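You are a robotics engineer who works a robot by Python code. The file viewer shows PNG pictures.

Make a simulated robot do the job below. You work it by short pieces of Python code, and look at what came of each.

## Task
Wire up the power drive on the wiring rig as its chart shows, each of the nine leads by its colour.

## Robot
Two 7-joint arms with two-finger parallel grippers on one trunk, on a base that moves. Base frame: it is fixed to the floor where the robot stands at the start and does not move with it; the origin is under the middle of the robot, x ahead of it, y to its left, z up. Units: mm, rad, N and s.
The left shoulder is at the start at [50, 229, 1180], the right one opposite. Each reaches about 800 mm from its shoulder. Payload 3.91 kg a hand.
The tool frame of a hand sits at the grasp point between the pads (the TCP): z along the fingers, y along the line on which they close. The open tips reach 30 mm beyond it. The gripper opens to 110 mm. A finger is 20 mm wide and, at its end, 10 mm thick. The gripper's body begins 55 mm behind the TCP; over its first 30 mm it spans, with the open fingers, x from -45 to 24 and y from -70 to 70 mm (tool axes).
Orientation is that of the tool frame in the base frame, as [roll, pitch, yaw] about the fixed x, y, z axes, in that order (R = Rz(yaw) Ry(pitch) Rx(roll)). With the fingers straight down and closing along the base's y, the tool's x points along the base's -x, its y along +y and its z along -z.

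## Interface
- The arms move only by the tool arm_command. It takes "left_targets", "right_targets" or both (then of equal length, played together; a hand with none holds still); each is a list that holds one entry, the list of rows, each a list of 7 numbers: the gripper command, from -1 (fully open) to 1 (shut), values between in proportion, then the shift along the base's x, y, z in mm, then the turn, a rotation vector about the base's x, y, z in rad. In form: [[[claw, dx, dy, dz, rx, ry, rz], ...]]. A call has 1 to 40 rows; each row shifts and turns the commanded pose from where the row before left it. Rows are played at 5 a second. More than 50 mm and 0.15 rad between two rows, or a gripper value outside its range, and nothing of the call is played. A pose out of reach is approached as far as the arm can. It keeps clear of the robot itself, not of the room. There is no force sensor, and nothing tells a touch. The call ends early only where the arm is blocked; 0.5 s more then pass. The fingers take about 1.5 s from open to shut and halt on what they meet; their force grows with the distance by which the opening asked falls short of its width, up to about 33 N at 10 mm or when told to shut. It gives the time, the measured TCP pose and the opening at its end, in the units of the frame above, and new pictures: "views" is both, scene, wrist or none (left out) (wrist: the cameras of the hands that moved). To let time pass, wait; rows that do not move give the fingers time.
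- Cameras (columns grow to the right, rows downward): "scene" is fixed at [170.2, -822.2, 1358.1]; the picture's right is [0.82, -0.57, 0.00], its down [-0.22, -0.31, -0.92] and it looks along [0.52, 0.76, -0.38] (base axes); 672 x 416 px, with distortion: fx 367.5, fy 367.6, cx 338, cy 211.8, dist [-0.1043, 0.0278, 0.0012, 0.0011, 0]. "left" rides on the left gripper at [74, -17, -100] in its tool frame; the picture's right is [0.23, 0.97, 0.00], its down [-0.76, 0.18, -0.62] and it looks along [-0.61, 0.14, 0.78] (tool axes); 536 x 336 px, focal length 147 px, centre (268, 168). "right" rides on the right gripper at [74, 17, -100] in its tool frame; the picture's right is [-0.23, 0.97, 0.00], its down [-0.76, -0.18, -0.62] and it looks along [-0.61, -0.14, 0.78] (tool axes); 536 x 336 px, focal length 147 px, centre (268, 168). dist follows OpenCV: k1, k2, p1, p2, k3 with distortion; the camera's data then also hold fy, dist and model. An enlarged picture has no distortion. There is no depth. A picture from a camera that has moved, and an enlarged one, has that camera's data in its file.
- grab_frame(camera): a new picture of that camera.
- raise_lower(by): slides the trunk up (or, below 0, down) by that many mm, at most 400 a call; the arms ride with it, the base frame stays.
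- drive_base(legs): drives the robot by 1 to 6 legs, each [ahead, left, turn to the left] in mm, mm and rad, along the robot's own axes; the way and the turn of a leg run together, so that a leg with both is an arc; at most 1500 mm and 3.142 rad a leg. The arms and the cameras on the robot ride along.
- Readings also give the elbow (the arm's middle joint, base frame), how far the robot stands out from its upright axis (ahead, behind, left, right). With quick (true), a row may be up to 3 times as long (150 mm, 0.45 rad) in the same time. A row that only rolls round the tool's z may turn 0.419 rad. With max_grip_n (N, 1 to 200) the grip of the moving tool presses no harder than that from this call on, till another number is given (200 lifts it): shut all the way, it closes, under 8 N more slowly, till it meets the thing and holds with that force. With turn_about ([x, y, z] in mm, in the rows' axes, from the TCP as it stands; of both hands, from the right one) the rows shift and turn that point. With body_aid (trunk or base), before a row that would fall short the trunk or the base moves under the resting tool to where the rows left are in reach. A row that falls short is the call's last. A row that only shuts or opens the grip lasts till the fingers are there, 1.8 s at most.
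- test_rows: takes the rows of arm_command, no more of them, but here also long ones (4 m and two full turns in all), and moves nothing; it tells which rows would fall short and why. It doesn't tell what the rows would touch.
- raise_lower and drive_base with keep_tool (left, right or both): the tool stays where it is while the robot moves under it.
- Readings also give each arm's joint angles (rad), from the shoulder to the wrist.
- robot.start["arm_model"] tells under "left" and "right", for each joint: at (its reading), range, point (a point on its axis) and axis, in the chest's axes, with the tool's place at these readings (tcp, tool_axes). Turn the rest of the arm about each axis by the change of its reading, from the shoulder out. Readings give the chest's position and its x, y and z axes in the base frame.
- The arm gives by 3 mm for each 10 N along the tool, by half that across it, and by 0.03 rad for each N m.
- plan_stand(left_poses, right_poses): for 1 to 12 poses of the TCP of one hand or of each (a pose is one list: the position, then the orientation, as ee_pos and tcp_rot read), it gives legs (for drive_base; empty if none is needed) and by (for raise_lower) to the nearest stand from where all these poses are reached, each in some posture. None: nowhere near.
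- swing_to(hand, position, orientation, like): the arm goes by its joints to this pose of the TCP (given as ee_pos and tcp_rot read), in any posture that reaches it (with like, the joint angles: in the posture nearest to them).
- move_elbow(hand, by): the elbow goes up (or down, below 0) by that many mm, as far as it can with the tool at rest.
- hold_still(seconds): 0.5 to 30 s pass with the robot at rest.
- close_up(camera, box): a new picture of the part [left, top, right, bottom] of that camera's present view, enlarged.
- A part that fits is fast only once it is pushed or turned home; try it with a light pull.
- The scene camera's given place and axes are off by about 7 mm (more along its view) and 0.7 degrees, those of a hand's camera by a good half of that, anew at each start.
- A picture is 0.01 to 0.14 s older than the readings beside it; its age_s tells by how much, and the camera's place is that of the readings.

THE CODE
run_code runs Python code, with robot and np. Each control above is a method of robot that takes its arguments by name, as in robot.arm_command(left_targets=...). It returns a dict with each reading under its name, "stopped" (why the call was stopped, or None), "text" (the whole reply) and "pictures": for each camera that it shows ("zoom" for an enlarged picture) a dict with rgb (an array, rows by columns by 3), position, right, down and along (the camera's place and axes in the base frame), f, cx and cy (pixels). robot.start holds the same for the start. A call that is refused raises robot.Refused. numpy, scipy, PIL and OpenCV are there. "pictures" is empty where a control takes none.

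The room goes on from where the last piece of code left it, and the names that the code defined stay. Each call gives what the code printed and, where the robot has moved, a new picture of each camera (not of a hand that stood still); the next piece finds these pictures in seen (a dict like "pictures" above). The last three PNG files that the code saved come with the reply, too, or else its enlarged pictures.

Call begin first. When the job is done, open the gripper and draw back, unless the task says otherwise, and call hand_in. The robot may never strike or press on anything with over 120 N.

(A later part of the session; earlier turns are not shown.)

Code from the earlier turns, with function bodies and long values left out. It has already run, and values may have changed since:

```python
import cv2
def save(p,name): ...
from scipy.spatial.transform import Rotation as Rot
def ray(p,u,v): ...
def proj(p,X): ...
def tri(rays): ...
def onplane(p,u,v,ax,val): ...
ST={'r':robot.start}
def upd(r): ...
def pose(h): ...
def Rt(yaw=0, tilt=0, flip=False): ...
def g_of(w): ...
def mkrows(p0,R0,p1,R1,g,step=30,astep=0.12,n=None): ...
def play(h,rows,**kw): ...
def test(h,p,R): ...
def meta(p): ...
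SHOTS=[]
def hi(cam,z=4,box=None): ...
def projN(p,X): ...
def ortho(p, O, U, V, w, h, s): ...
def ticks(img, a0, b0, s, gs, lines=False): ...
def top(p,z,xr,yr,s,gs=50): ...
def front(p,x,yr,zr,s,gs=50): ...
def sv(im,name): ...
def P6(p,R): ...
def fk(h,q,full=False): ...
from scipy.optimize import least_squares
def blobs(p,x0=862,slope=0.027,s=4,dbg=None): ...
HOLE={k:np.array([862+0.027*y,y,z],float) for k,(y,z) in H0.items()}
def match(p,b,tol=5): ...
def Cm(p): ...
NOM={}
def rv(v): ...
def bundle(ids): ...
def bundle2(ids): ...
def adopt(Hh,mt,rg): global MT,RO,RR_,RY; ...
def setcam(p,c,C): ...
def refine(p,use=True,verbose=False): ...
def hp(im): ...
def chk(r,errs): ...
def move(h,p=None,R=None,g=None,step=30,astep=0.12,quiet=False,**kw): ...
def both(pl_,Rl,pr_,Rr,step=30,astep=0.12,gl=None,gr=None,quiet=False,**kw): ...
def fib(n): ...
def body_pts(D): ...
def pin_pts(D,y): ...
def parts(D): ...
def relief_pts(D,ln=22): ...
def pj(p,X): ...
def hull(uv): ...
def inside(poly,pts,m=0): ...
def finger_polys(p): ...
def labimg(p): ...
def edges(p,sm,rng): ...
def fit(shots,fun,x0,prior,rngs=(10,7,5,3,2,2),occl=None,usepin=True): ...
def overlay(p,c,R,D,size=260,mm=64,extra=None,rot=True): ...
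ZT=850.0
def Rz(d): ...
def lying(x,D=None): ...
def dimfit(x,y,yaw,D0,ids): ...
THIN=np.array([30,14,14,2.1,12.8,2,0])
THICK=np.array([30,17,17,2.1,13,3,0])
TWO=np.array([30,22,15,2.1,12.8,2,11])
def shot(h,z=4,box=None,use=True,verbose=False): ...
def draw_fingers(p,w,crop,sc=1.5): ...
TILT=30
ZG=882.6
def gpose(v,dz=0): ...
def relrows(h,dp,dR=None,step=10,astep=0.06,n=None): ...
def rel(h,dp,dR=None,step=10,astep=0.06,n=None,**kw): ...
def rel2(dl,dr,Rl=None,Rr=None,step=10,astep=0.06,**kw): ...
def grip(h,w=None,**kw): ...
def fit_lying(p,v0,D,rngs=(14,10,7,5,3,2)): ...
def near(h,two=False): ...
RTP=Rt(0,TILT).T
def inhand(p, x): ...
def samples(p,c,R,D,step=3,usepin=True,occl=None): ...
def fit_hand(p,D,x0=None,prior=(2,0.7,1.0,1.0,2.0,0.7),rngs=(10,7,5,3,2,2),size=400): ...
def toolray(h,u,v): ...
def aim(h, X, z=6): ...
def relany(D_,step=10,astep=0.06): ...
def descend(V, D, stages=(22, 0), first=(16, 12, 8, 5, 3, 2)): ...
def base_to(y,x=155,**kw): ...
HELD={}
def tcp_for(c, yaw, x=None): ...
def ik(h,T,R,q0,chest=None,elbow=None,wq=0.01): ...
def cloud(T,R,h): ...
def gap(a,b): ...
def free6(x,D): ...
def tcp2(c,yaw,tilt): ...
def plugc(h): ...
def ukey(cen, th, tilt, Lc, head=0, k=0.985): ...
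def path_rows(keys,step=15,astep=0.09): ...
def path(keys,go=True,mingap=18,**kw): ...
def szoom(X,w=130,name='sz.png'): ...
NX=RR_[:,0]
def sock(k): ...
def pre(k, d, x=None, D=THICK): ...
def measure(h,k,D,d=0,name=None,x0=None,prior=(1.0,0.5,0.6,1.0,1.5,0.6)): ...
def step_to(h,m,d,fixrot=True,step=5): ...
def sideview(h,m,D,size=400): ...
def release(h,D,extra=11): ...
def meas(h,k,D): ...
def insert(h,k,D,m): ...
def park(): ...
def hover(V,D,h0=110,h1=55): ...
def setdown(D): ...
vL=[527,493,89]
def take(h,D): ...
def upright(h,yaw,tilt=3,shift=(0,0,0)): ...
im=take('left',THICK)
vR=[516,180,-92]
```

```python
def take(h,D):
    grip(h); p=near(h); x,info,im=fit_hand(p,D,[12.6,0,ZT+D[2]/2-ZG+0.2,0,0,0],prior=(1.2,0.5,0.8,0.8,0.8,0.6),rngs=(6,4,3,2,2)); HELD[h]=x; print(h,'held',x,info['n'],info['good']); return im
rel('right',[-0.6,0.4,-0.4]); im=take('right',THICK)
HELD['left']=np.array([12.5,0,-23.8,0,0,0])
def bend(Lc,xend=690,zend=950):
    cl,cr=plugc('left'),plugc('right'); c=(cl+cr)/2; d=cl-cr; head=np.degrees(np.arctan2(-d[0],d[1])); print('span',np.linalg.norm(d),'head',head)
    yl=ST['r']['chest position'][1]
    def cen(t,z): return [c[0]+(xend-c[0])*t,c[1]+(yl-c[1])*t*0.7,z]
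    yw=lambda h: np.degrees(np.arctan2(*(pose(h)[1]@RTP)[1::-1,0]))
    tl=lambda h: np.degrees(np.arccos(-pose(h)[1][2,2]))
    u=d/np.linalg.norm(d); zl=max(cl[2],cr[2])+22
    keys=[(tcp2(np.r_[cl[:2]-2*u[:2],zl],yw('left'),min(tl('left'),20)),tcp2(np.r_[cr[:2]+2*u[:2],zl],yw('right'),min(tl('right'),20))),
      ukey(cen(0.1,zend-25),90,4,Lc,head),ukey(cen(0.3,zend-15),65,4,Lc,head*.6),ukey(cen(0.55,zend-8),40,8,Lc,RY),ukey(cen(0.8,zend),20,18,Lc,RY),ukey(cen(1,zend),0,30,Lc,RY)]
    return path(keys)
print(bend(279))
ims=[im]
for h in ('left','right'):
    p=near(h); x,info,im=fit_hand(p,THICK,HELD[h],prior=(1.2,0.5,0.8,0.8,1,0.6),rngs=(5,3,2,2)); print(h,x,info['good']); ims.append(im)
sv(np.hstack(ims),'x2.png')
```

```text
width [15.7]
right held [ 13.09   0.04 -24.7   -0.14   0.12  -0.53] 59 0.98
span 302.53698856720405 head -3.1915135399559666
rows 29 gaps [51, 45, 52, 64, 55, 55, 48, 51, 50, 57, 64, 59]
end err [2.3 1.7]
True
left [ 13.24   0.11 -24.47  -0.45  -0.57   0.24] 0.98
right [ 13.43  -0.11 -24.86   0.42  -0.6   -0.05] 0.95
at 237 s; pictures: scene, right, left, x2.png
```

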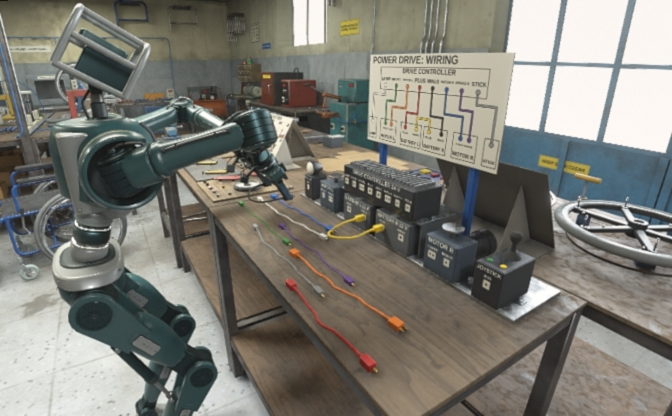

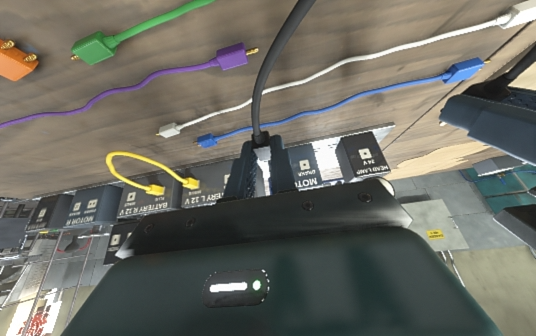

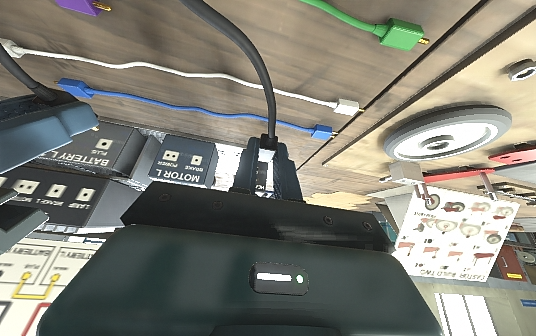

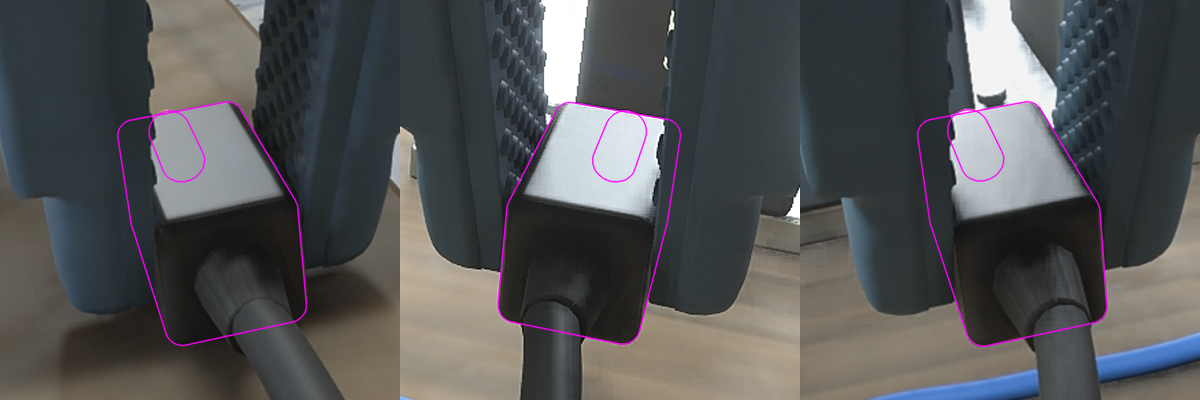

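```python
def copypose(p,q):
    p['T'],p['Rf']=q['T'],q['Rf']; setcam(p,q['position'],Cm(q)); return p
def stereo(h,k,D):
    o='left' if h=='right' else 'right'
    q=shot(h,4,[0,70,536,238]); p=copypose(near(h),q); c,R=inhand(q,HELD[h])
    q2=shot(o,4,[0,70,536,238]); p2=copypose(aim(o,c+R[:,0]*5),q2)
    g=[(q['T'],q['Rf'],p['w']-1.5)]; p['grips']=g; p2['grips']=g
    x1,i1=fit([p],lambda x:(*inhand(q,x),D),HELD[h],(1.2,0.5,0.8,0.8,1.2,0.6),rngs=(5,3,2,2),usepin=False)
    x,info=fit([p,p2],lambda x:(*inhand(q,x),D),x1,(1.2,0.5,0.8,0.8,1.2,0.6),rngs=(5,3,2,2),usepin=False)
    print('holes',len(q['obs']),len(q2['obs']),'own',x1,i1['n'],i1['good'],'both',x,info['n'],info['good'])
    c,R=inhand(q,x); tip=c+R[:,0]*(15+D[4]); e=(tip-sock(k))@RR_; ang=Rot.from_matrix(RR_.T@R).as_euler('xyz',degrees=True); print(k,'tip',e,'ang',ang)
    z=szoom(tip,112,None)
    sv(np.hstack([overlay(p,c,R,D,400,50),overlay(p2,c,R,D,400,64),z['rgb'][8:408,136:536]]),'st%d.png'%len(SHOTS))
    return dict(x=x,x1=x1,q=q,p=p,e=e,ang=ang,c=c,R=R,tip=tip)
def wait_pose(k_lo,side,dy,dz,back,D,x):
    T,R=pre(k_lo,back,x,D); return T+RR_@np.array([0,side*dy,dz]),R
rel2([0,0,25],[0,0,25],step=15)
base_to(-80)
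keys=[(wait_pose('brM',1,172,62,100,THICK,HELD['left']),wait_pose('brM',1,0,30,90,THICK,HELD['right'])),
      (wait_pose('brM',1,172,55,35,THICK,HELD['left']),pre('brM',18,HELD['right']))]
if path(keys): m=stereo('right','brM',THICK)
```

```text
base [158.7, -71.0, 0.003] [156.3, -76.5, 1145.4] None
rows 10 gaps [58, 58, 61, 61]
end err [1.2 2.1]
holes 8 8 own [ 13.83  -0.18 -25.07   0.29  -0.36  -0.19] 57 0.89 both [ 13.1   -0.09 -24.63   0.17   0.27   0.15] 110 0.9
brM tip [-19.35   1.33  -0.97] ang [0.43 0.18 0.29]
at 244 s; pictures: scene, right, left, st130.png
```

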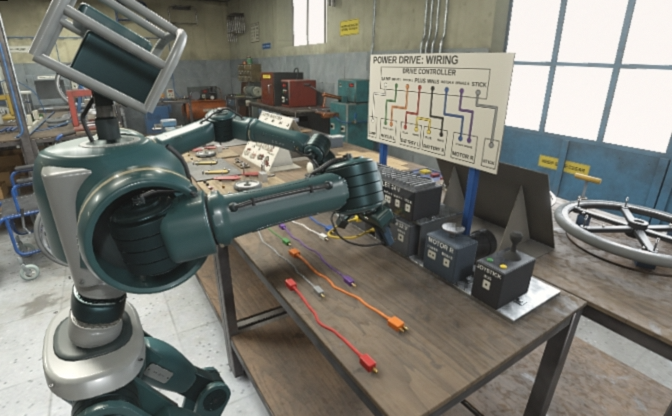

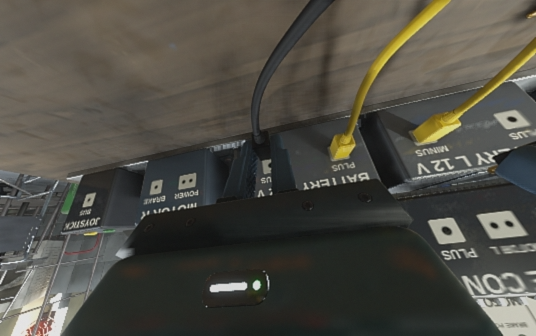

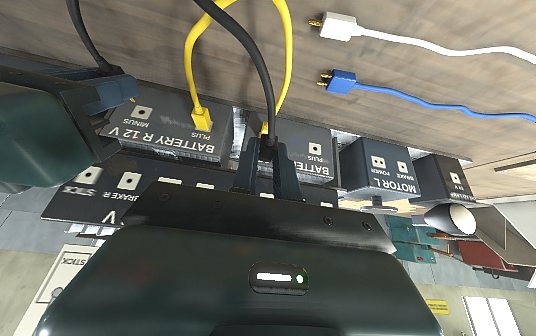

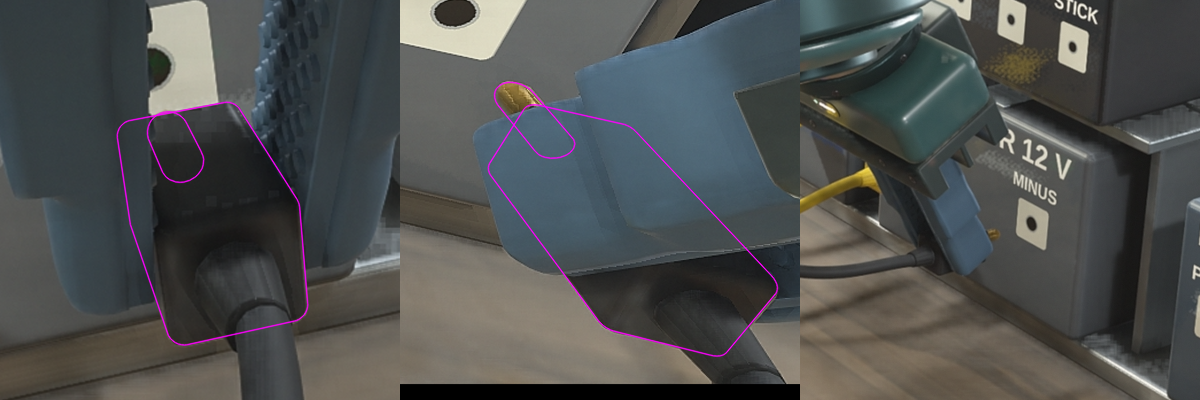

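```python
def meas(h,k,D):
    p=near(h); x1,info,im=fit_hand(p,D,HELD[h],prior=(1.0,0.5,0.6,1.0,1.5,0.6),rngs=(5,3,2,2))
    x=HELD[h] if np.linalg.norm(x1[:3]-HELD[h][:3])<1.3 else x1
    q=shot(h,4,[0,70,536,238])
    c,R=inhand(q,x); tip=c+R[:,0]*(15+D[4]); e=(tip-sock(k))@RR_; ang=Rot.from_matrix(RR_.T@R).as_euler('xyz',degrees=True)
    print(' ',k,'holes',len(q['obs']),'sd %.2f'%q.get('sd',np.ones(3)).max(),'own fit',(x1-HELD[h])[[0,2,4]],info['good'],'' if x is HELD[h] else 'MOVED','| tip',e,'ang',ang)
    return dict(x=x,q=q,p=p,e=e,ang=ang,im=im,c=c,R=R,tip=tip,good=info['good'])
def chk(r,errs):
    if max(errs)>6 or r['stopped']:
        t=[l for l in r['text'].split('\n') if not any(l.startswith(k) for k in ('left_','right_','time_s','trunk','robot x','stands','chest','left joints','right joints'))]
        if t or max(errs)>13: print('!!',np.round(errs,1),t)
HELD['right']=m['x']
m,ok=insert('right','brM',THICK,m)
if ok:
    release('right',THICK); move('right',[735,-270,1040],Rt(15,30),step=20)
    T,R=pre('cMINUS',30,HELD['left']); move('left',T+[0,25,0],R,step=12,quiet=True); move('left',*pre('cMINUS',18,HELD['left']),step=12)
    m=stereo('left','cMINUS',THICK)
```

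```text
brM holes 5 sd 0.12 own fit [ 0.83 -0.51 -0.8 ] 0.89  | tip [-3.29 -0.38  0.78] ang [-0.26  0.04 -0.29]
  brM holes 5 sd 0.12 own fit [ 0.88 -0.53 -0.83] 0.84  | tip [-3.35 -0.36 -0.24] ang [-0.25 -0.04 -0.28]
  brM holes 4 sd 0.45 own fit [ 0.86 -0.55 -0.88] 0.81  | tip [ 4.85 -0.12 -0.35] ang [-0.23  0.24 -0.15]
  brM holes 3 sd 0.58 own fit [ 0.6  -0.4  -0.64] 0.81  | tip [13.7  -0.16 -0.37] ang [-0.28  0.68 -0.23]
  brM holes 3 sd 0.57 own fit [ 0.64 -0.41 -0.73] 0.81  | tip [13.44  0.08 -0.25] ang [-0.35  0.88 -0.15]
  brM holes 4 sd 0.43 own fit [ 0.6  -0.4  -0.67] 0.75  | tip [13.87 -0.28 -0.37] ang [-0.22  0.07 -0.12]
seated at 13.44, after pull 13.87 HOLDS
width [28.0]
right at [ 734.8 -268.  1040. ] err [-0.2  2.   0. ] rot [ 0.05 -0.49  0.11] w 28.0 elbow [432.8, -505.2, 1222.1]
left at [ 790.9  -37.1 1033.5] err [-0.65  0.5   1.74] rot [-0.19 -0.25 -0.25] w 15.8 elbow [506.3, 196.9, 1215.6]
holes 13 15 own [ 12.62  -0.   -24.12   0.16   0.3   -0.03] 58 0.95 both [ 12.53   0.09 -24.07   0.2    0.22   0.49] 110 0.94
cMINUS tip [-18.49   0.4    1.51] ang [ 0.06 -0.01  0.29]
at 258 s; pictures: scene, right, left, st146.png
```

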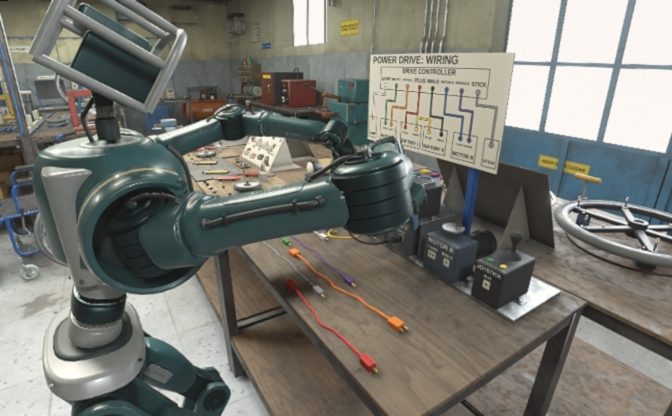

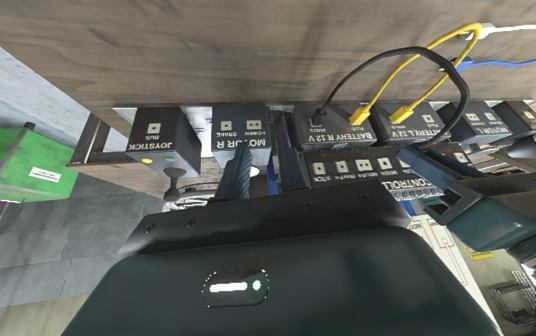

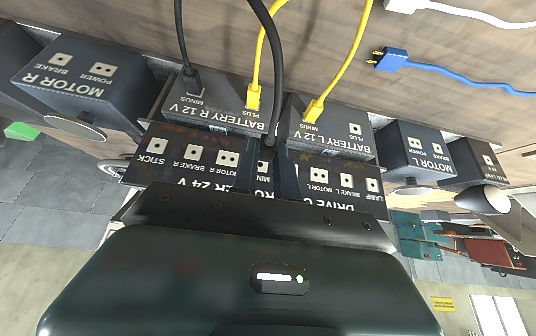

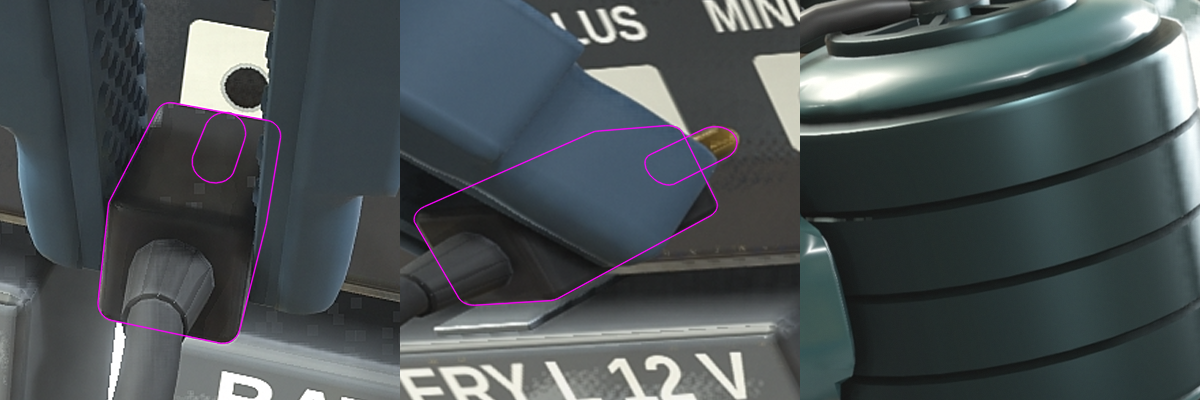

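```python
HELD['left']=m['x']
m,ok=insert('left','cMINUS',THICK,m)
if ok:
    release('left',THICK); move('left',[700,120,1090],Rt(-15,25),step=20)
q=shot('right',4,[268,28,536,196]); sv(q['rgb'][::-1,::-1].copy(),'y1.png')
```

```text
cMINUS holes 13 sd 0.04 own fit [-0.54  0.4   0.8 ] 0.95  | tip [-4.14  1.07 -0.77] ang [-0.01 -0.08  0.23]
  cMINUS holes 13 sd 0.03 own fit [-0.49  0.37  0.76] 0.92  | tip [-2.13  0.37 -0.91] ang [ 0.01 -0.05  0.28]
  cMINUS holes 13 sd 0.03 own fit [-0.45  0.34  0.73] 0.89  | tip [-2.13  0.25 -0.23] ang [ 0.   -0.07  0.25]
  cMINUS holes 12 sd 0.03 own fit [ 0.31 -0.16  0.2 ] 0.93  | tip [3.9  0.   0.08] ang [0.09 0.28 0.36]
  cMINUS holes 14 sd 0.03 own fit [-0.42  0.32  0.91] 0.95  | tip [13.03  0.03  0.02] ang [0.17 0.63 0.44]
  cMINUS holes 14 sd 0.03 own fit [-0.39  0.3   0.93] 0.98  | tip [13.04  0.03  0.  ] ang [0.22 0.7  0.46]
  cMINUS holes 14 sd 0.03 own fit [-0.53  0.38  0.95] 0.97  | tip [13.03  0.04  0.11] ang [-0.1  -0.26  0.21]
seated at 13.04, after pull 13.03 HOLDS
width [28.0]
left at [ 696.8  120.8 1088.5] err [-3.2  0.8 -1.5] rot [ 0.07 -0.06 -0.06] w 28.0 elbow [415.9, 360.8, 1231.5]
at 270 s; pictures: scene, left, y1.png
```

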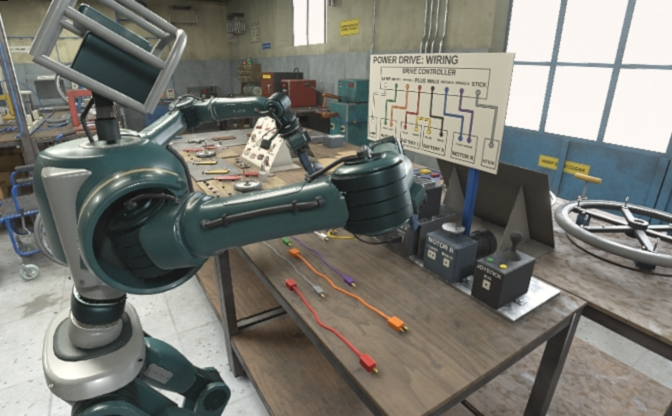

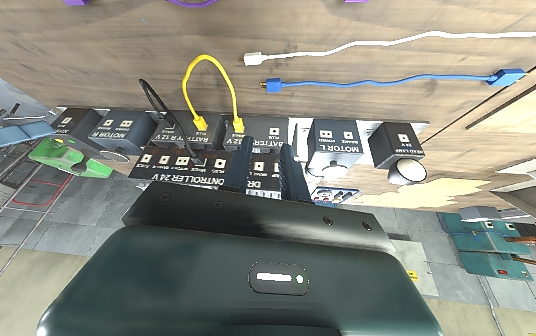

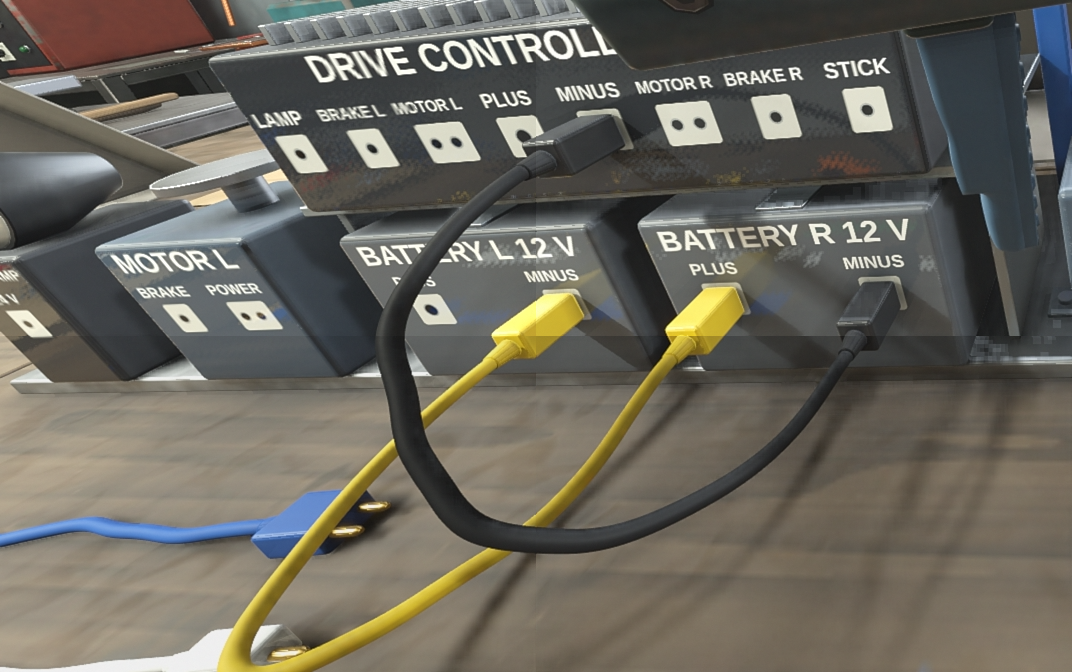

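```python
LS=5; LW,LH=18,14
def rigpt(y,z): return RO+RR_@np.array([0,y,z])
def patch(p,y,z,w,h):
    return ortho(p,rigpt(y+w/2,z+h/2),-RR_[:,1],[0,0,-1],int(w*LS),int(h*LS),LS).astype(np.float32).mean(2)
def locate(p,y,z,tpl,m=4):
    A=patch(p,y,z,LW+2*m,LH+2*m)
    if (A==0).mean()>0.02: return None
    A=cv2.GaussianBlur(A,(0,0),1.2); r=cv2.matchTemplate(A,tpl,cv2.TM_CCOEFF_NORMED); _,mx,_,(i,j)=cv2.minMaxLoc(r)
    if not(0<i<r.shape[1]-1 and 0<j<r.shape[0]-1): return None
    sx=0.5*(r[j,i-1]-r[j,i+1])/(r[j,i-1]-2*mx+r[j,i+1]); sy=0.5*(r[j-1,i]-r[j+1,i])/(r[j-1,i]-2*mx+r[j+1,i])
    return mx,-((i+sx)/LS-m),-((j+sy)/LS-m)
good=[p for p in SHOTS if len(p.get('obs',{}))>=10 and 'raw' in p]; print(len(good))
def reso(p,y,z):
    a=proj(p,rigpt(y,z)); J=np.c_[proj(p,rigpt(y+1,z))-a,proj(p,rigpt(y,z+1))-a]; return np.linalg.svd(J)[1].min()
LM=[]
for z,ys in [(19,np.arange(-440,441,10)),(40,np.arange(-450,451,16)),(115,np.arange(-160,161,12)),(138,np.arange(-110,111,16))]:
    for y in ys:
        cands=[]
        for p in good:
            A=patch(p,y,z,LW+4,LH+4)
            if (A==0).any(): continue
            A=cv2.GaussianBlur(A,(0,0),1.2)[2*LS:-2*LS,2*LS:-2*LS]
            if A.std()>28: cands.append((reso(p,y,z),p,A))
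        cands.sort(key=lambda t:-t[0])
        for rs,p,A in cands[:4]:
            gx=np.abs(np.diff(A,axis=1)).mean(); gy=np.abs(np.diff(A,axis=0)).mean()
            ms=[locate(o,y,z,A,2) for _,o,_ in cands if o is not p]; ms=np.array([t for t in ms if t is not None and t[0]>0.88])
            if len(ms)>=3 and gx>3.5 and gy>1.5 and np.abs(np.median(ms[:,1:],0)).max()<0.2 and np.median(np.abs(ms[:,1:]),0).max()<0.15:
                LM.append((y-np.median(ms[:,1])*0,z,A.copy())); break
print(len(LM),[(int(a),b) for a,b,_ in LM])
_refine=refine
def refine(p,use=True,verbose=False):
    _refine(p,use,False)
    if not use: return p
    h=p['cam']; X=[HOLE[k] for k in p['obs']]; uv=list(p['obs'].values()); sg=[0.15]*len(X); n=0
    for y,z,A in LM:
        u=proj(p,rigpt(y,z))
        if not(0<u[0]<p['rgb'].shape[1] and 0<u[1]<p['rgb'].shape[0]) or (rigpt(y,z)-p['position'])@p['along']<20 or reso(p,y,z)<1.0: continue
        t=locate(p,y,z,A)
        if t is not None and t[0]>0.88: X.append(rigpt(y,z)); uv.append(proj(p,rigpt(y+t[1],z+t[2]))); sg.append(0.35); n+=1
    p['nlm']=n
    if n==0: return p
    X=np.array(X); uv=np.array(uv); sg=np.array(sg)[:,None]; T=p['Tread']; R=Rot.from_matrix([p['R'],Cm(p['raw'])@NOM[h][1].T]).mean().as_matrix()
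    def res(x):
        R_=rv(x[3:])@R; c=T+x[:3]+R_@MT[h][0]; Q=(X-c)@(R_@MT[h][1])
        e=np.c_[p['cx']+p['f']*Q[:,0]/Q[:,2],p['cy']+p['f']*Q[:,1]/Q[:,2]]-uv
        return np.r_[(e/sg).ravel(),x[:3]/1.0,x[3:]/0.0025]
    s=least_squares(res,np.zeros(6),loss='soft_l1',x_scale='jac'); s=least_squares(res,s.x,loss='cauchy',f_scale=1.5,x_scale='jac'); x=s.x
    p['Rf']=rv(x[3:])@R; p['T']=T+x[:3]; setcam(p,p['T']+p['Rf']@MT[h][0],p['Rf']@MT[h][1]); p['sd']=np.sqrt(np.diag(np.linalg.inv(s.jac.T@s.jac)))[:3]
    if verbose: print(h,'holes',len(p['obs']),'labels',n,'med res %.2f'%np.median(np.abs(s.fun[:-6])),'sd',p['sd'])
    return p
for p in [p for p in SHOTS[125:] if 'obs' in p][:14]:
    T0=p['T'].copy(); refine(p,True,True); print('   shift',p['T']-T0)
```

```text
24
67 [(-430, 19), (-420, 19), (-410, 19), (-310, 19), (-300, 19), (-290, 19), (-260, 19), (-250, 19), (-240, 19), (-140, 19), (-120, 19), (-50, 19), (-40, 19), (40, 19), (50, 19), (60, 19), (120, 19), (130, 19), (420, 19), (-434, 40), (-418, 40), (-402, 40), (-306, 40), (-290, 40), (-274, 40), (-146, 40), (-130, 40), (-114, 40), (-98, 40), (-82, 40), (-66, 40), (-50, 40), (-34, 40), (30, 40), (46, 40), (62, 40), (78, 40), (94, 40), (318, 40), (398, 40), (414, 40), (430, 40), (446, 40), (-160, 115), (-148, 115), (-136, 115), (-112, 115), (-100, 115), (-88, 115), (-76, 115), (-64, 115), (-52, 115), (-28, 115), (-16, 115), (32, 115), (56, 115), (68, 115), (80, 115), (92, 115), (104, 115), (116, 115), (140, 115), (152, 115), (-14, 138), (34, 138), (50, 138), (66, 138)]
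right holes 8 labels 21 med res 0.49 sd [0.03 0.05 0.06]
   shift [-0.07  0.15  0.15]
left holes 8 labels 23 med res 0.71 sd [0.04 0.07 0.07]
   shift [ 0.02 -0.01  0.06]
right holes 5 labels 24 med res 0.57 sd [0.03 0.05 0.04]
   shift [-0.08  0.21  0.18]
right holes 5 labels 23 med res 0.55 sd [0.03 0.04 0.04]
   shift [-0.1   0.25  0.23]
right holes 4 labels 24 med res 0.84 sd [0.03 0.06 0.08]
   shift [-0.24  0.15 -0.01]
right holes 3 labels 21 med res 0.54 sd [0.03 0.05 0.06]
   shift [-0.27  0.1   0.08]
right holes 3 labels 21 med res 0.47 sd [0.03 0.05 0.06]
   shift [-0.01 -0.11 -0.07]
right holes 4 labels 22 med res 0.66 sd [0.03 0.05 0.06]
   shift [-0.37  0.24  0.11]
left holes 13 labels 49 med res 0.43 sd [0.03 0.02 0.03]
   shift [0.01 0.03 0.08]
right holes 15 labels 43 med res 0.52 sd [0.08 0.05 0.08]
   shift [-0.07  0.12  0.06]
left holes 13 labels 46 med res 0.32 sd [0.03 0.02 0.03]
   shift [0.03 0.   0.  ]
left holes 13 labels 46 med res 0.30 sd [0.03 0.02 0.02]
   shift [0.02 0.   0.  ]
left holes 13 labels 46 med res 0.26 sd [0.03 0.02 0.03]
   shift [ 0.02 -0.   -0.01]
left holes 12 labels 47 med res 0.21 sd [0.03 0.02 0.02]
   shift [ 0.01  0.01 -0.  ]
at 270 s; pictures: none, as the robot has not moved
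```

```python
def park():
    yb=ST['r']['chest position'][1]
    a,b=pose('left'),pose('right'); k=[]
    if max(a[0][0],b[0][0])>660: k.append(((np.array([min(a[0][0],640),a[0][1],max(a[0][2],1070)]),a[1]),(np.array([min(b[0][0],640),b[0][1],max(b[0][2],1070)]),b[1])))
    k.append(((np.array([600,yb+200,1080.]),Rt(0,5)),(np.array([600,yb-200,1080.]),Rt(0,5))))
    return path(k,step=30,astep=0.12)
def survey(yr,name):
    a=shot('left'); b=shot('right'); sv(np.vstack([top(a,857,(470,860),yr,1.3),top(b,857,(470,860),yr,1.3)]),name); return a,b
def locate_plug(shots,v0,D,rngs=(10,7,5,3,2)):
    for p in shots: p['grips']=[(p['T'],p['Rf'],p['w'])]
    v,info=fit(shots,lambda v: lying(v,D),v0,[6,6,10],rngs=rngs,usepin=False); print(v,info['n'],info['good']); return v
park(); base_to(320)
a,b=survey((-250,560),'z1.png')
vL=locate_plug([a],[761,508,92],TWO); vR=locate_plug([a,b],[777,109,-88],TWO)
r=upd(robot.raise_lower(by=-40))
path([(gpose(vL,110),gpose(vR,110)),(gpose(vL,55),gpose(vR,55)),(gpose(vL,0),gpose(vR,0))],go=False,step=25,astep=0.12)
```

```text
rows 9 gaps [281, 279, 279, 284]
end err [3.1 1.6]
base [156.6, 324.9, -0.006] [155.5, 324.0, 1147.9] None
[761.27 507.96  92.31] 21 1.0
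[776.05 107.75 -86.63] 78 0.99
rows 20 gaps [146, 75, 75, 75, 75, 75]
every row is in reach
at 278 s; pictures: scene, right, left, z1.png
```

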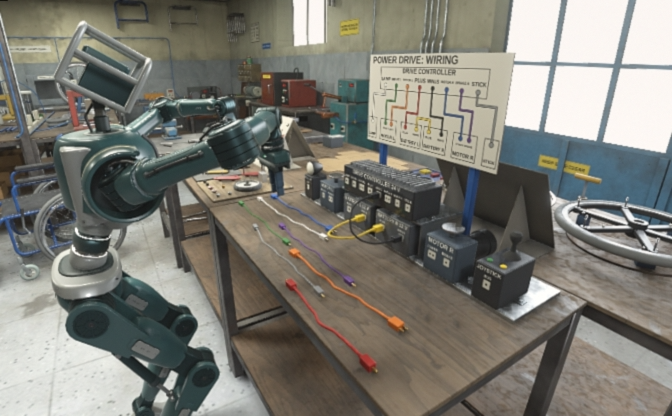

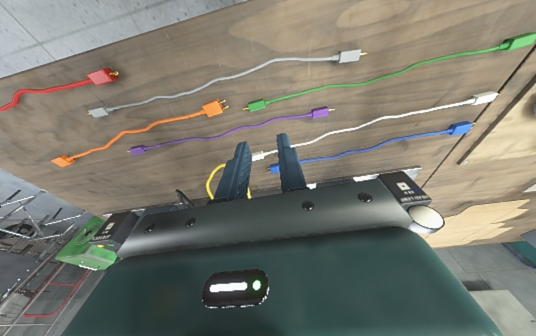

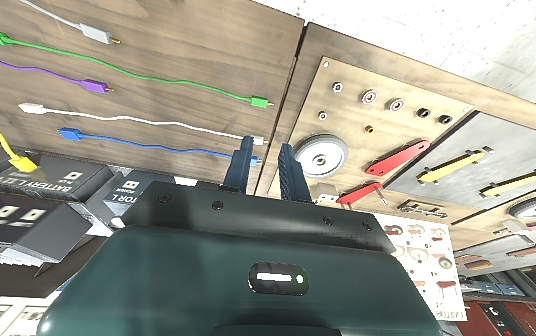

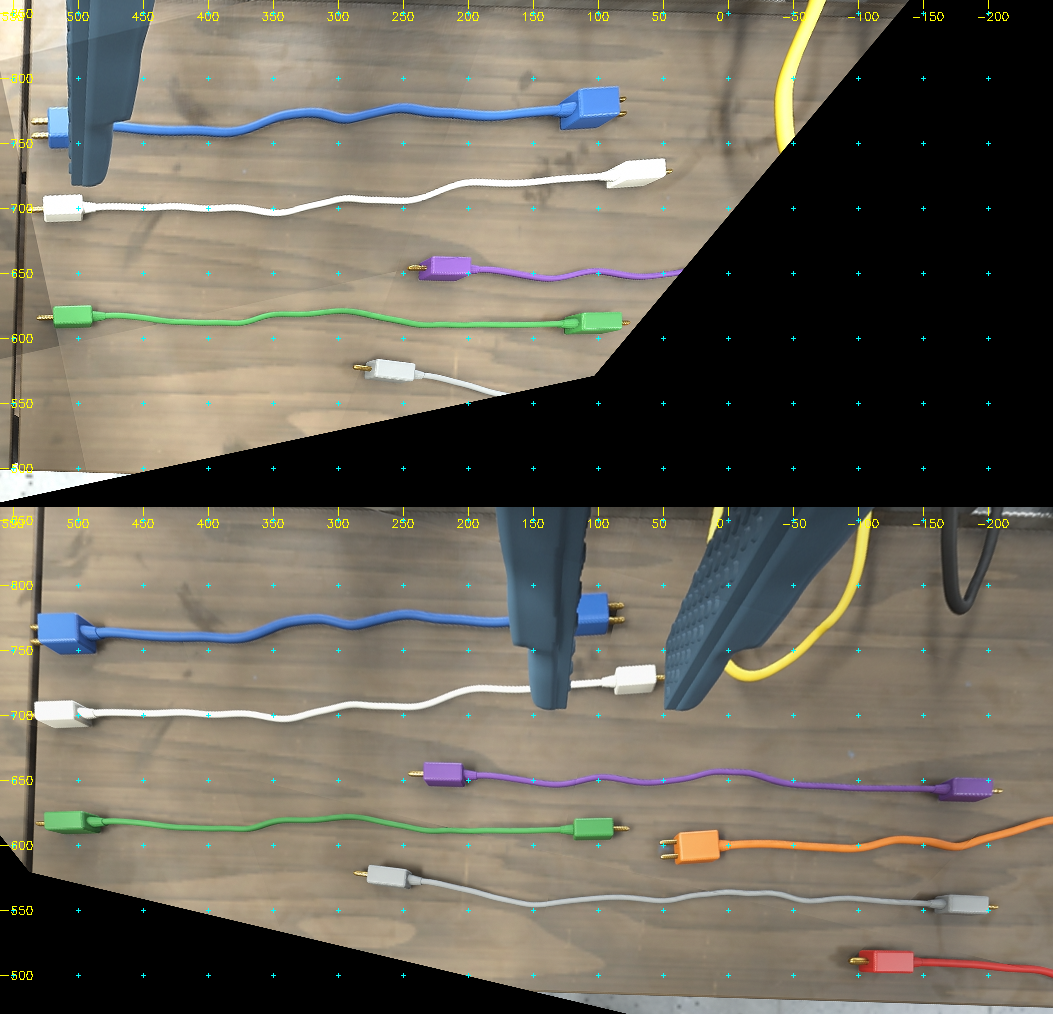

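```python
BLUE={'left':vL,'right':vR}
V={'left':locate_plug([a],[700,510,92],THIN),'right':locate_plug([a,b],[727,72,-84],THIN)}
if hover(V,THIN): V,ok,mv=descend(V,THIN)
```

```text
[699.54 511.39  92.24] 41 0.98
[726.39  71.48 -86.3 ] 96 0.76
rows 17 gaps [166, 114, 114, 114]
end err [0.9 1.5]
left [699.37 510.4   92.22] 124 0.99 to go [ -1.26  -1.77 -34.28] [ 0.12 -0.27  0.06]
right [727.05  71.8  -85.91] 129 0.99 to go [  0.61  -0.1  -32.98] [-0.12 -0.03  0.22]
left [699.5  511.08  92.16] 121 0.96 to go [ -0.76   0.02 -20.75] [-0.07  0.37  0.03]
right [725.9   71.98 -85.89] 124 0.97 to go [  0.23  -0.19 -22.28] [-0.03 -0.07  0.34]
left [699.7  510.38  92.2 ] 118 1.0 to go [ 0.1  -0.22  0.19] [-0.04 -0.09 -0.18]
right [726.75  70.68 -85.69] 121 0.83 to go [-0.29 -0.33 -0.25] [-0.1  -0.06 -0.02]
at 285 s; pictures: scene, right, left, desc169.png
```

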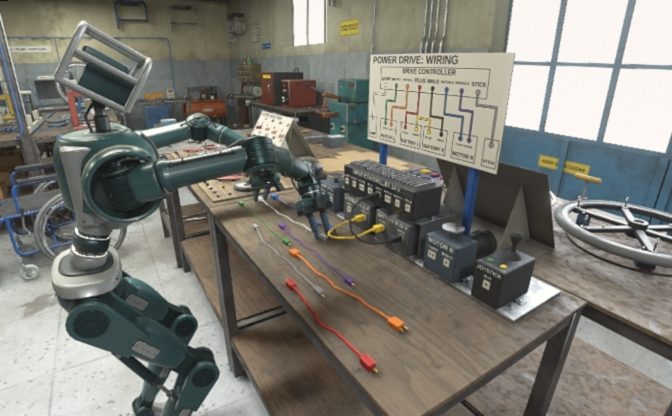

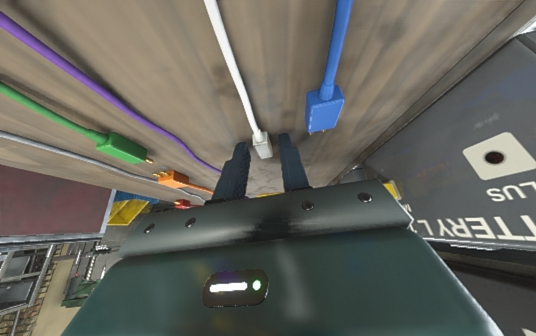

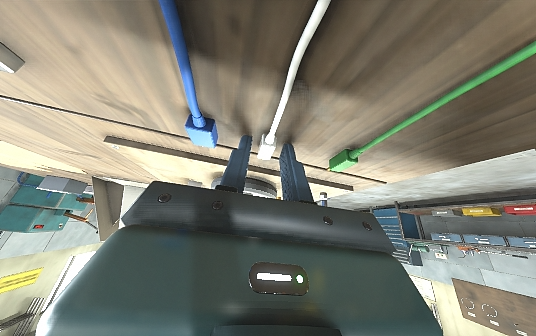

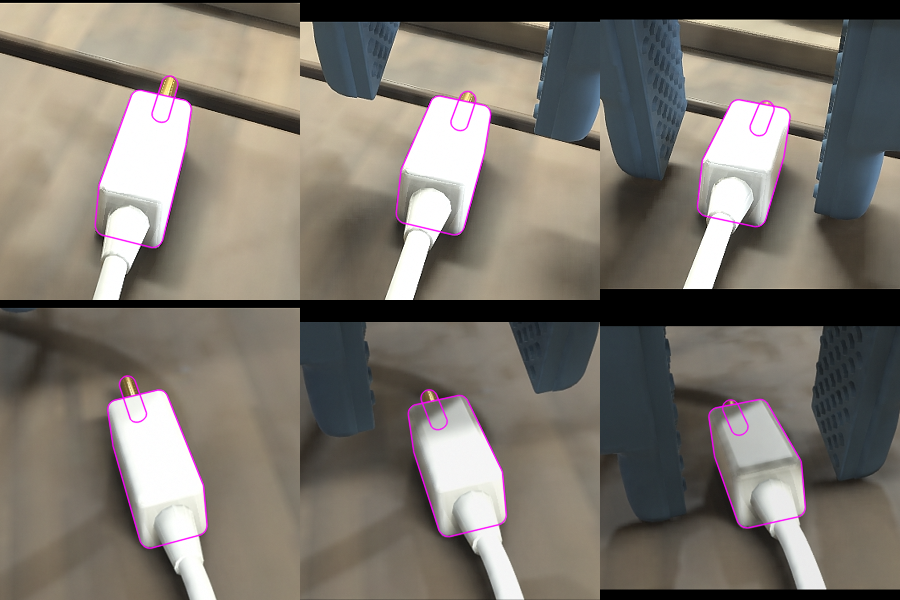

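```python
grip(['left','right'])
rel2([-8,2,25],[-18,4,25],step=10); rel2([-15,0,40],[-25,0,40],step=15)
ok=path([(gpose([532,505,87],65),gpose([516,68,-91.5],65))])
if ok:
    setdown(THIN)
    ok=path([(gpose([700,508,92],130),gpose([700,125,-87],130))],step=30)
if ok and hover(BLUE,TWO): V,ok,mv=descend(BLUE,TWO)
```

```text
width [12.9, 12.9]
rows 12 gaps [111, 111]
end err [0.9 1.6]
[532.25 504.26 858.09] [517.21  65.77 858.37]
width [30.0, 29.8]
rows 7 gaps [85, 57]
end err [2.4 3.2]
rows 7 gaps [67, 75, 75, 75]
end err [1.4 2.3]
left [761.79 508.07  91.56] 146 0.99 to go [ -0.89  -0.69 -34.28] [-0.23  0.02 -0.74]
right [776.54 106.82 -86.52] 150 0.99 to go [  1.19  -0.97 -35.83] [ 0.04  0.66 -0.09]
left [761.81 508.54  91.25] 144 0.76 to go [ -0.39   1.18 -23.02] [-0.17 -0.01 -0.62]
right [776.59 107.62 -86.56] 149 1.0 to go [ -0.1   -0.73 -21.09] [ 0.14 -0.07 -0.16]
left [761.67 508.48  91.33] 146 0.95 to go [-0.43 -0.8   0.82] [ 0.17 -0.27  0.44]
right [776.79 107.53 -86.59] 153 0.98 to go [-0.42  0.12 -0.67] [ 0.12 -0.07 -0.16]
at 303 s; pictures: scene, right, left, desc179.png
```

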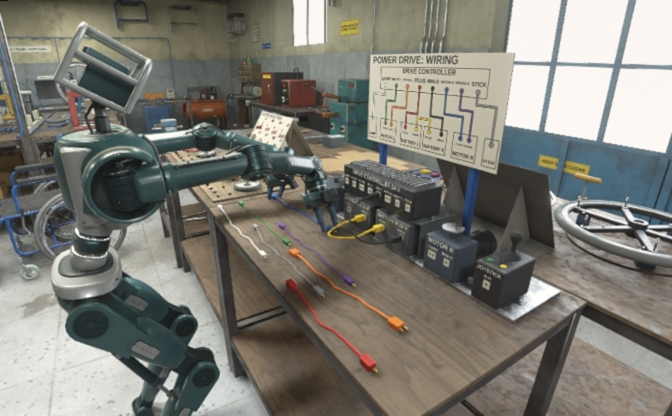

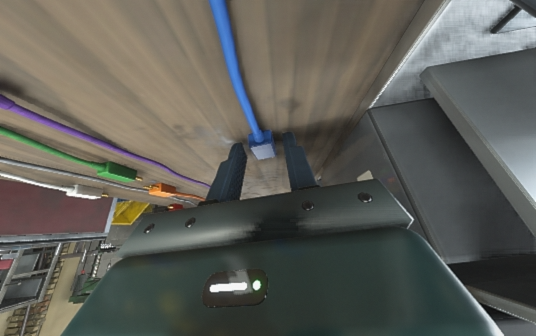

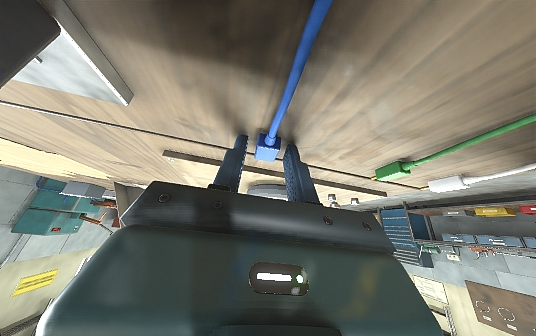

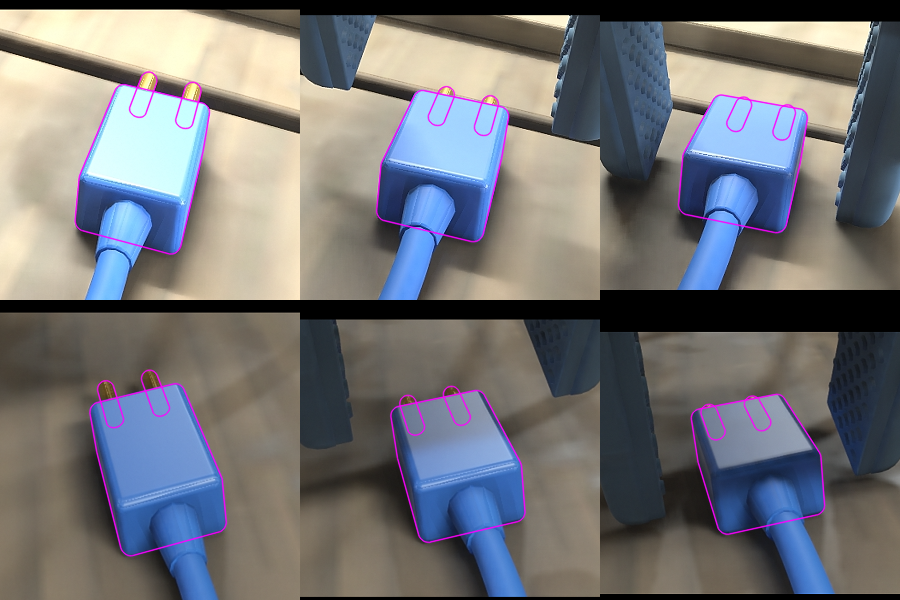

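```python
def bend(Lc,xend=640,zend=975,t0=4):
    cl,cr=plugc('left'),plugc('right'); c=(cl+cr)/2; d=cl-cr; head=np.degrees(np.arctan2(-d[0],d[1])); print('span',np.linalg.norm(d),'head',head)
    yl=ST['r']['chest position'][1]
    def cen(t,z): return [c[0]+(xend-c[0])*t,c[1]+(yl-c[1])*t*0.7,z]
    yw=lambda h: np.degrees(np.arctan2(*(pose(h)[1]@RTP)[1::-1,0]))
    tl=lambda h: np.degrees(np.arccos(-pose(h)[1][2,2]))
    u=d/np.linalg.norm(d); zl=max(cl[2],cr[2])+22; tm=max(t0,20)
    keys=[(tcp2(np.r_[cl[:2]-2*u[:2],zl],yw('left'),min(tl('left'),tm)),tcp2(np.r_[cr[:2]+2*u[:2],zl],yw('right'),min(tl('right'),tm))),
      ukey(cen(0.2,zend-35),90,t0,Lc,head),ukey(cen(0.45,zend-20),65,t0,Lc,head*.6),ukey(cen(0.7,zend-8),40,max(t0,8),Lc,RY),ukey(cen(0.9,zend),20,max(t0,18),Lc,RY),ukey(cen(1,zend),0,30,Lc,RY)]
    return path(keys)
ims=[take('left',TWO),take('right',TWO)]; sv(np.hstack(ims),'aa1.png')
rel2([-20,0,20],[-25,2,20],step=10); rel2([-55,0,15],[-60,0,15],step=15)
if bend(371,t0=24):
    r=upd(robot.raise_lower(by=25)); base_to(-175)
szoom([640,-150,960],260,'aa2.png');
```

```text
width [21.0]
left held [ 11.69   0.01 -23.69  -0.12  -0.04  -0.27] 77 1.0
width [20.8]
right held [ 12.22   0.04 -25.77   0.07   0.51   0.01] 79 0.99
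span 399.8182667989732 head 0.8621188734757202
rows 24 gaps [80, 87, 87, 87, 78, 81, 83, 96, 105, 120, 126, 117]
end err [0.3 2. ]
base [156.0, -173.6, 0.009] [155.5, -173.3, 1136.5] None
at 319 s; pictures: scene, right, left, aa1.png, aa2.png
```

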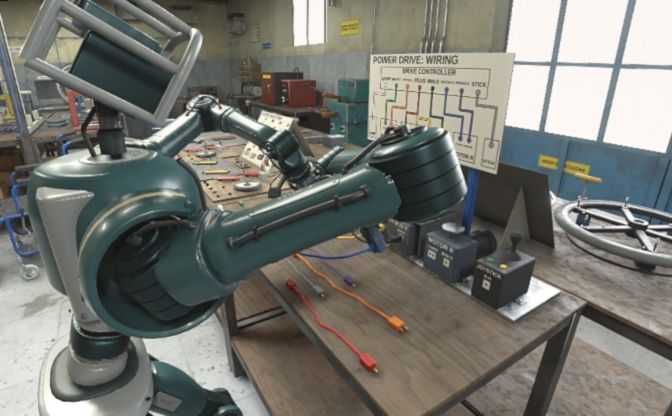

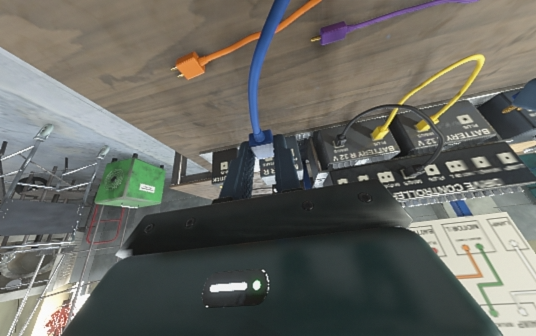

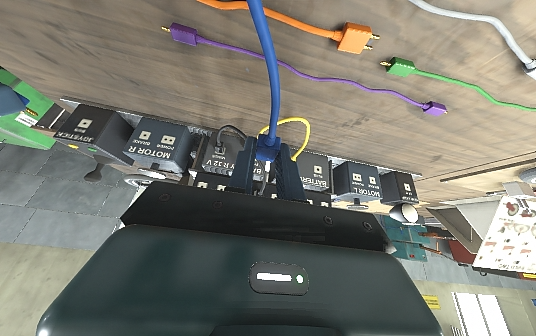

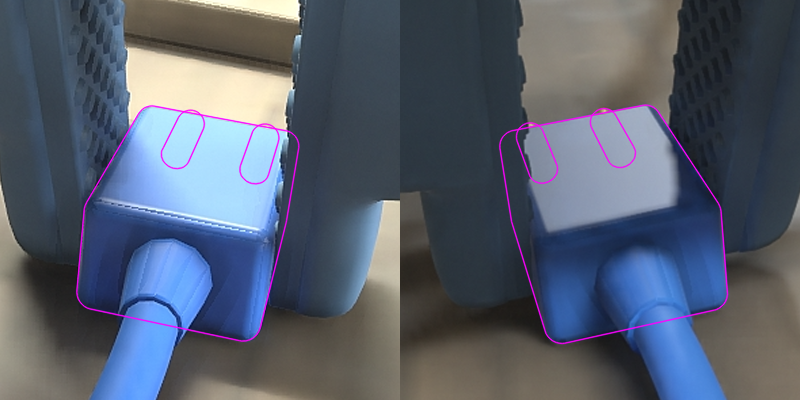

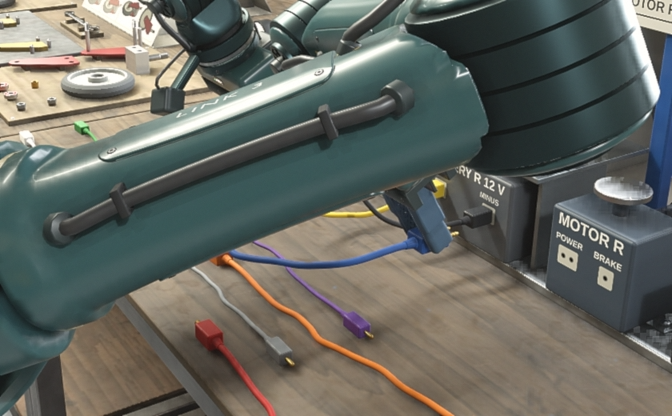

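```python
def pre(k,d,x=None,D=THICK):
    c=sock(k)-NX*(d+D[4]+15); return tcp_for(c,RY,x)
def off(P,v): return P[0]+RR_@np.array(v,float),P[1]
D=TWO
keys=[(off(pre('cMR',130,HELD['left'],D),[0,5,25]),off(pre('mrP',110,HELD['right'],D),[0,0,60])),
      (off(pre('cMR',40,HELD['left'],D),[0,0,20]),pre('mrP',18,HELD['right'],D))]
if path(keys): m=stereo('right','mrP',D)
```

```text
rows 14 gaps [98, 81, 83, 78]
end err [1.3 1. ]
holes 5 14 own [ 11.85   0.12 -25.52  -0.04   0.91  -0.24] 80 0.97 both [ 12.56  -0.01 -26.     0.05   0.24  -0.15] 127 0.99
mrP tip [-17.31   0.83  -0.83] ang [0.03 0.44 0.1 ]
at 322 s; pictures: scene, right, left, st185.png
```

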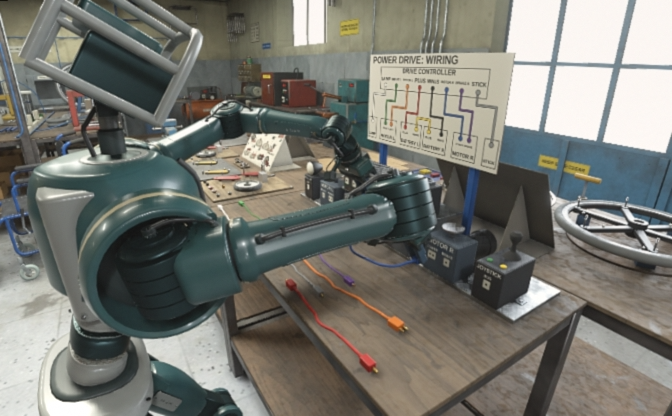

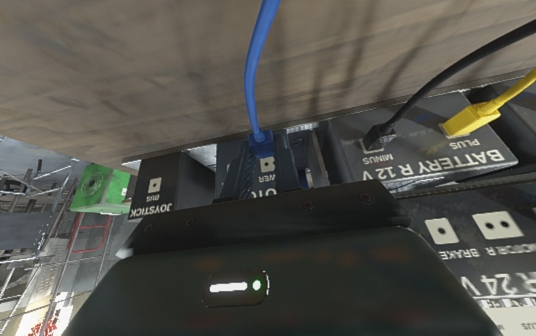

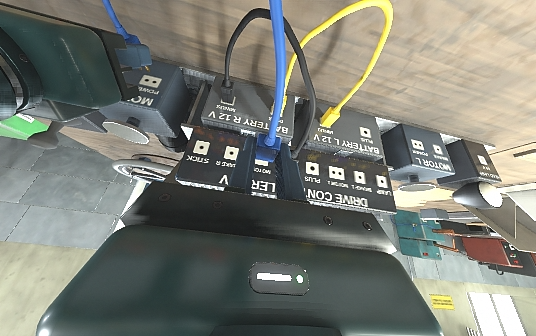

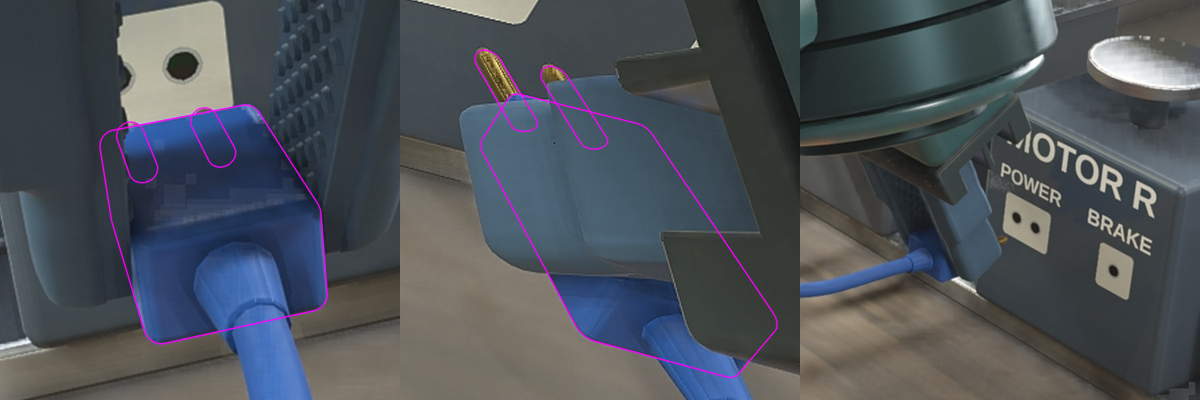

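```python
HELD['right']=m['x']
m,ok=insert('right','mrP',D,m)
if ok:
    release('right',D); move('right',[735,-320,1060],Rt(15,30),step=20)
    move('left',*pre('cMR',18,HELD['left'],D),step=10)
    m=stereo('left','cMR',D)
```

```text
mrP holes 3 sd 0.08 own fit [-0.73  0.53  0.85] 0.93  | tip [-3.77  1.41  0.78] ang [ 0.02 -0.04 -0.45]
  mrP holes 3 sd 0.12 own fit [-0.74  0.54  0.83] 0.97  | tip [-2.73  0.32  0.61] ang [ 0.12 -0.12 -0.44]
  mrP holes 3 sd 0.12 own fit [-0.76  0.55  0.84] 0.95  | tip [-2.41 -0.91  0.52] ang [ 0.13 -0.11 -0.45]
  mrP holes 3 sd 0.13 own fit [-0.74  0.53  0.89] 0.95  | tip [-2.82  0.55 -0.64] ang [ 0.14 -0.1  -0.44]
  mrP holes 3 sd 0.11 own fit [-0.75  0.54  0.91] 0.96  | tip [-2.72  0.5  -0.67] ang [ 0.12 -0.13 -0.45]
  mrP holes 3 sd 0.09 own fit [-0.76  0.55  0.87] 0.91  | tip [-2.35 -0.99 -0.71] ang [ 0.13 -0.11 -0.45]
  mrP holes 3 sd 0.08 own fit [-0.74  0.53  0.83] 0.94  | tip [-2.67  0.51  0.34] ang [ 0.1  -0.09 -0.46]
not lined up
at 326 s; pictures: scene, right, 1208_zoom.png, 1209_zoom.png, 1210_zoom.png
```

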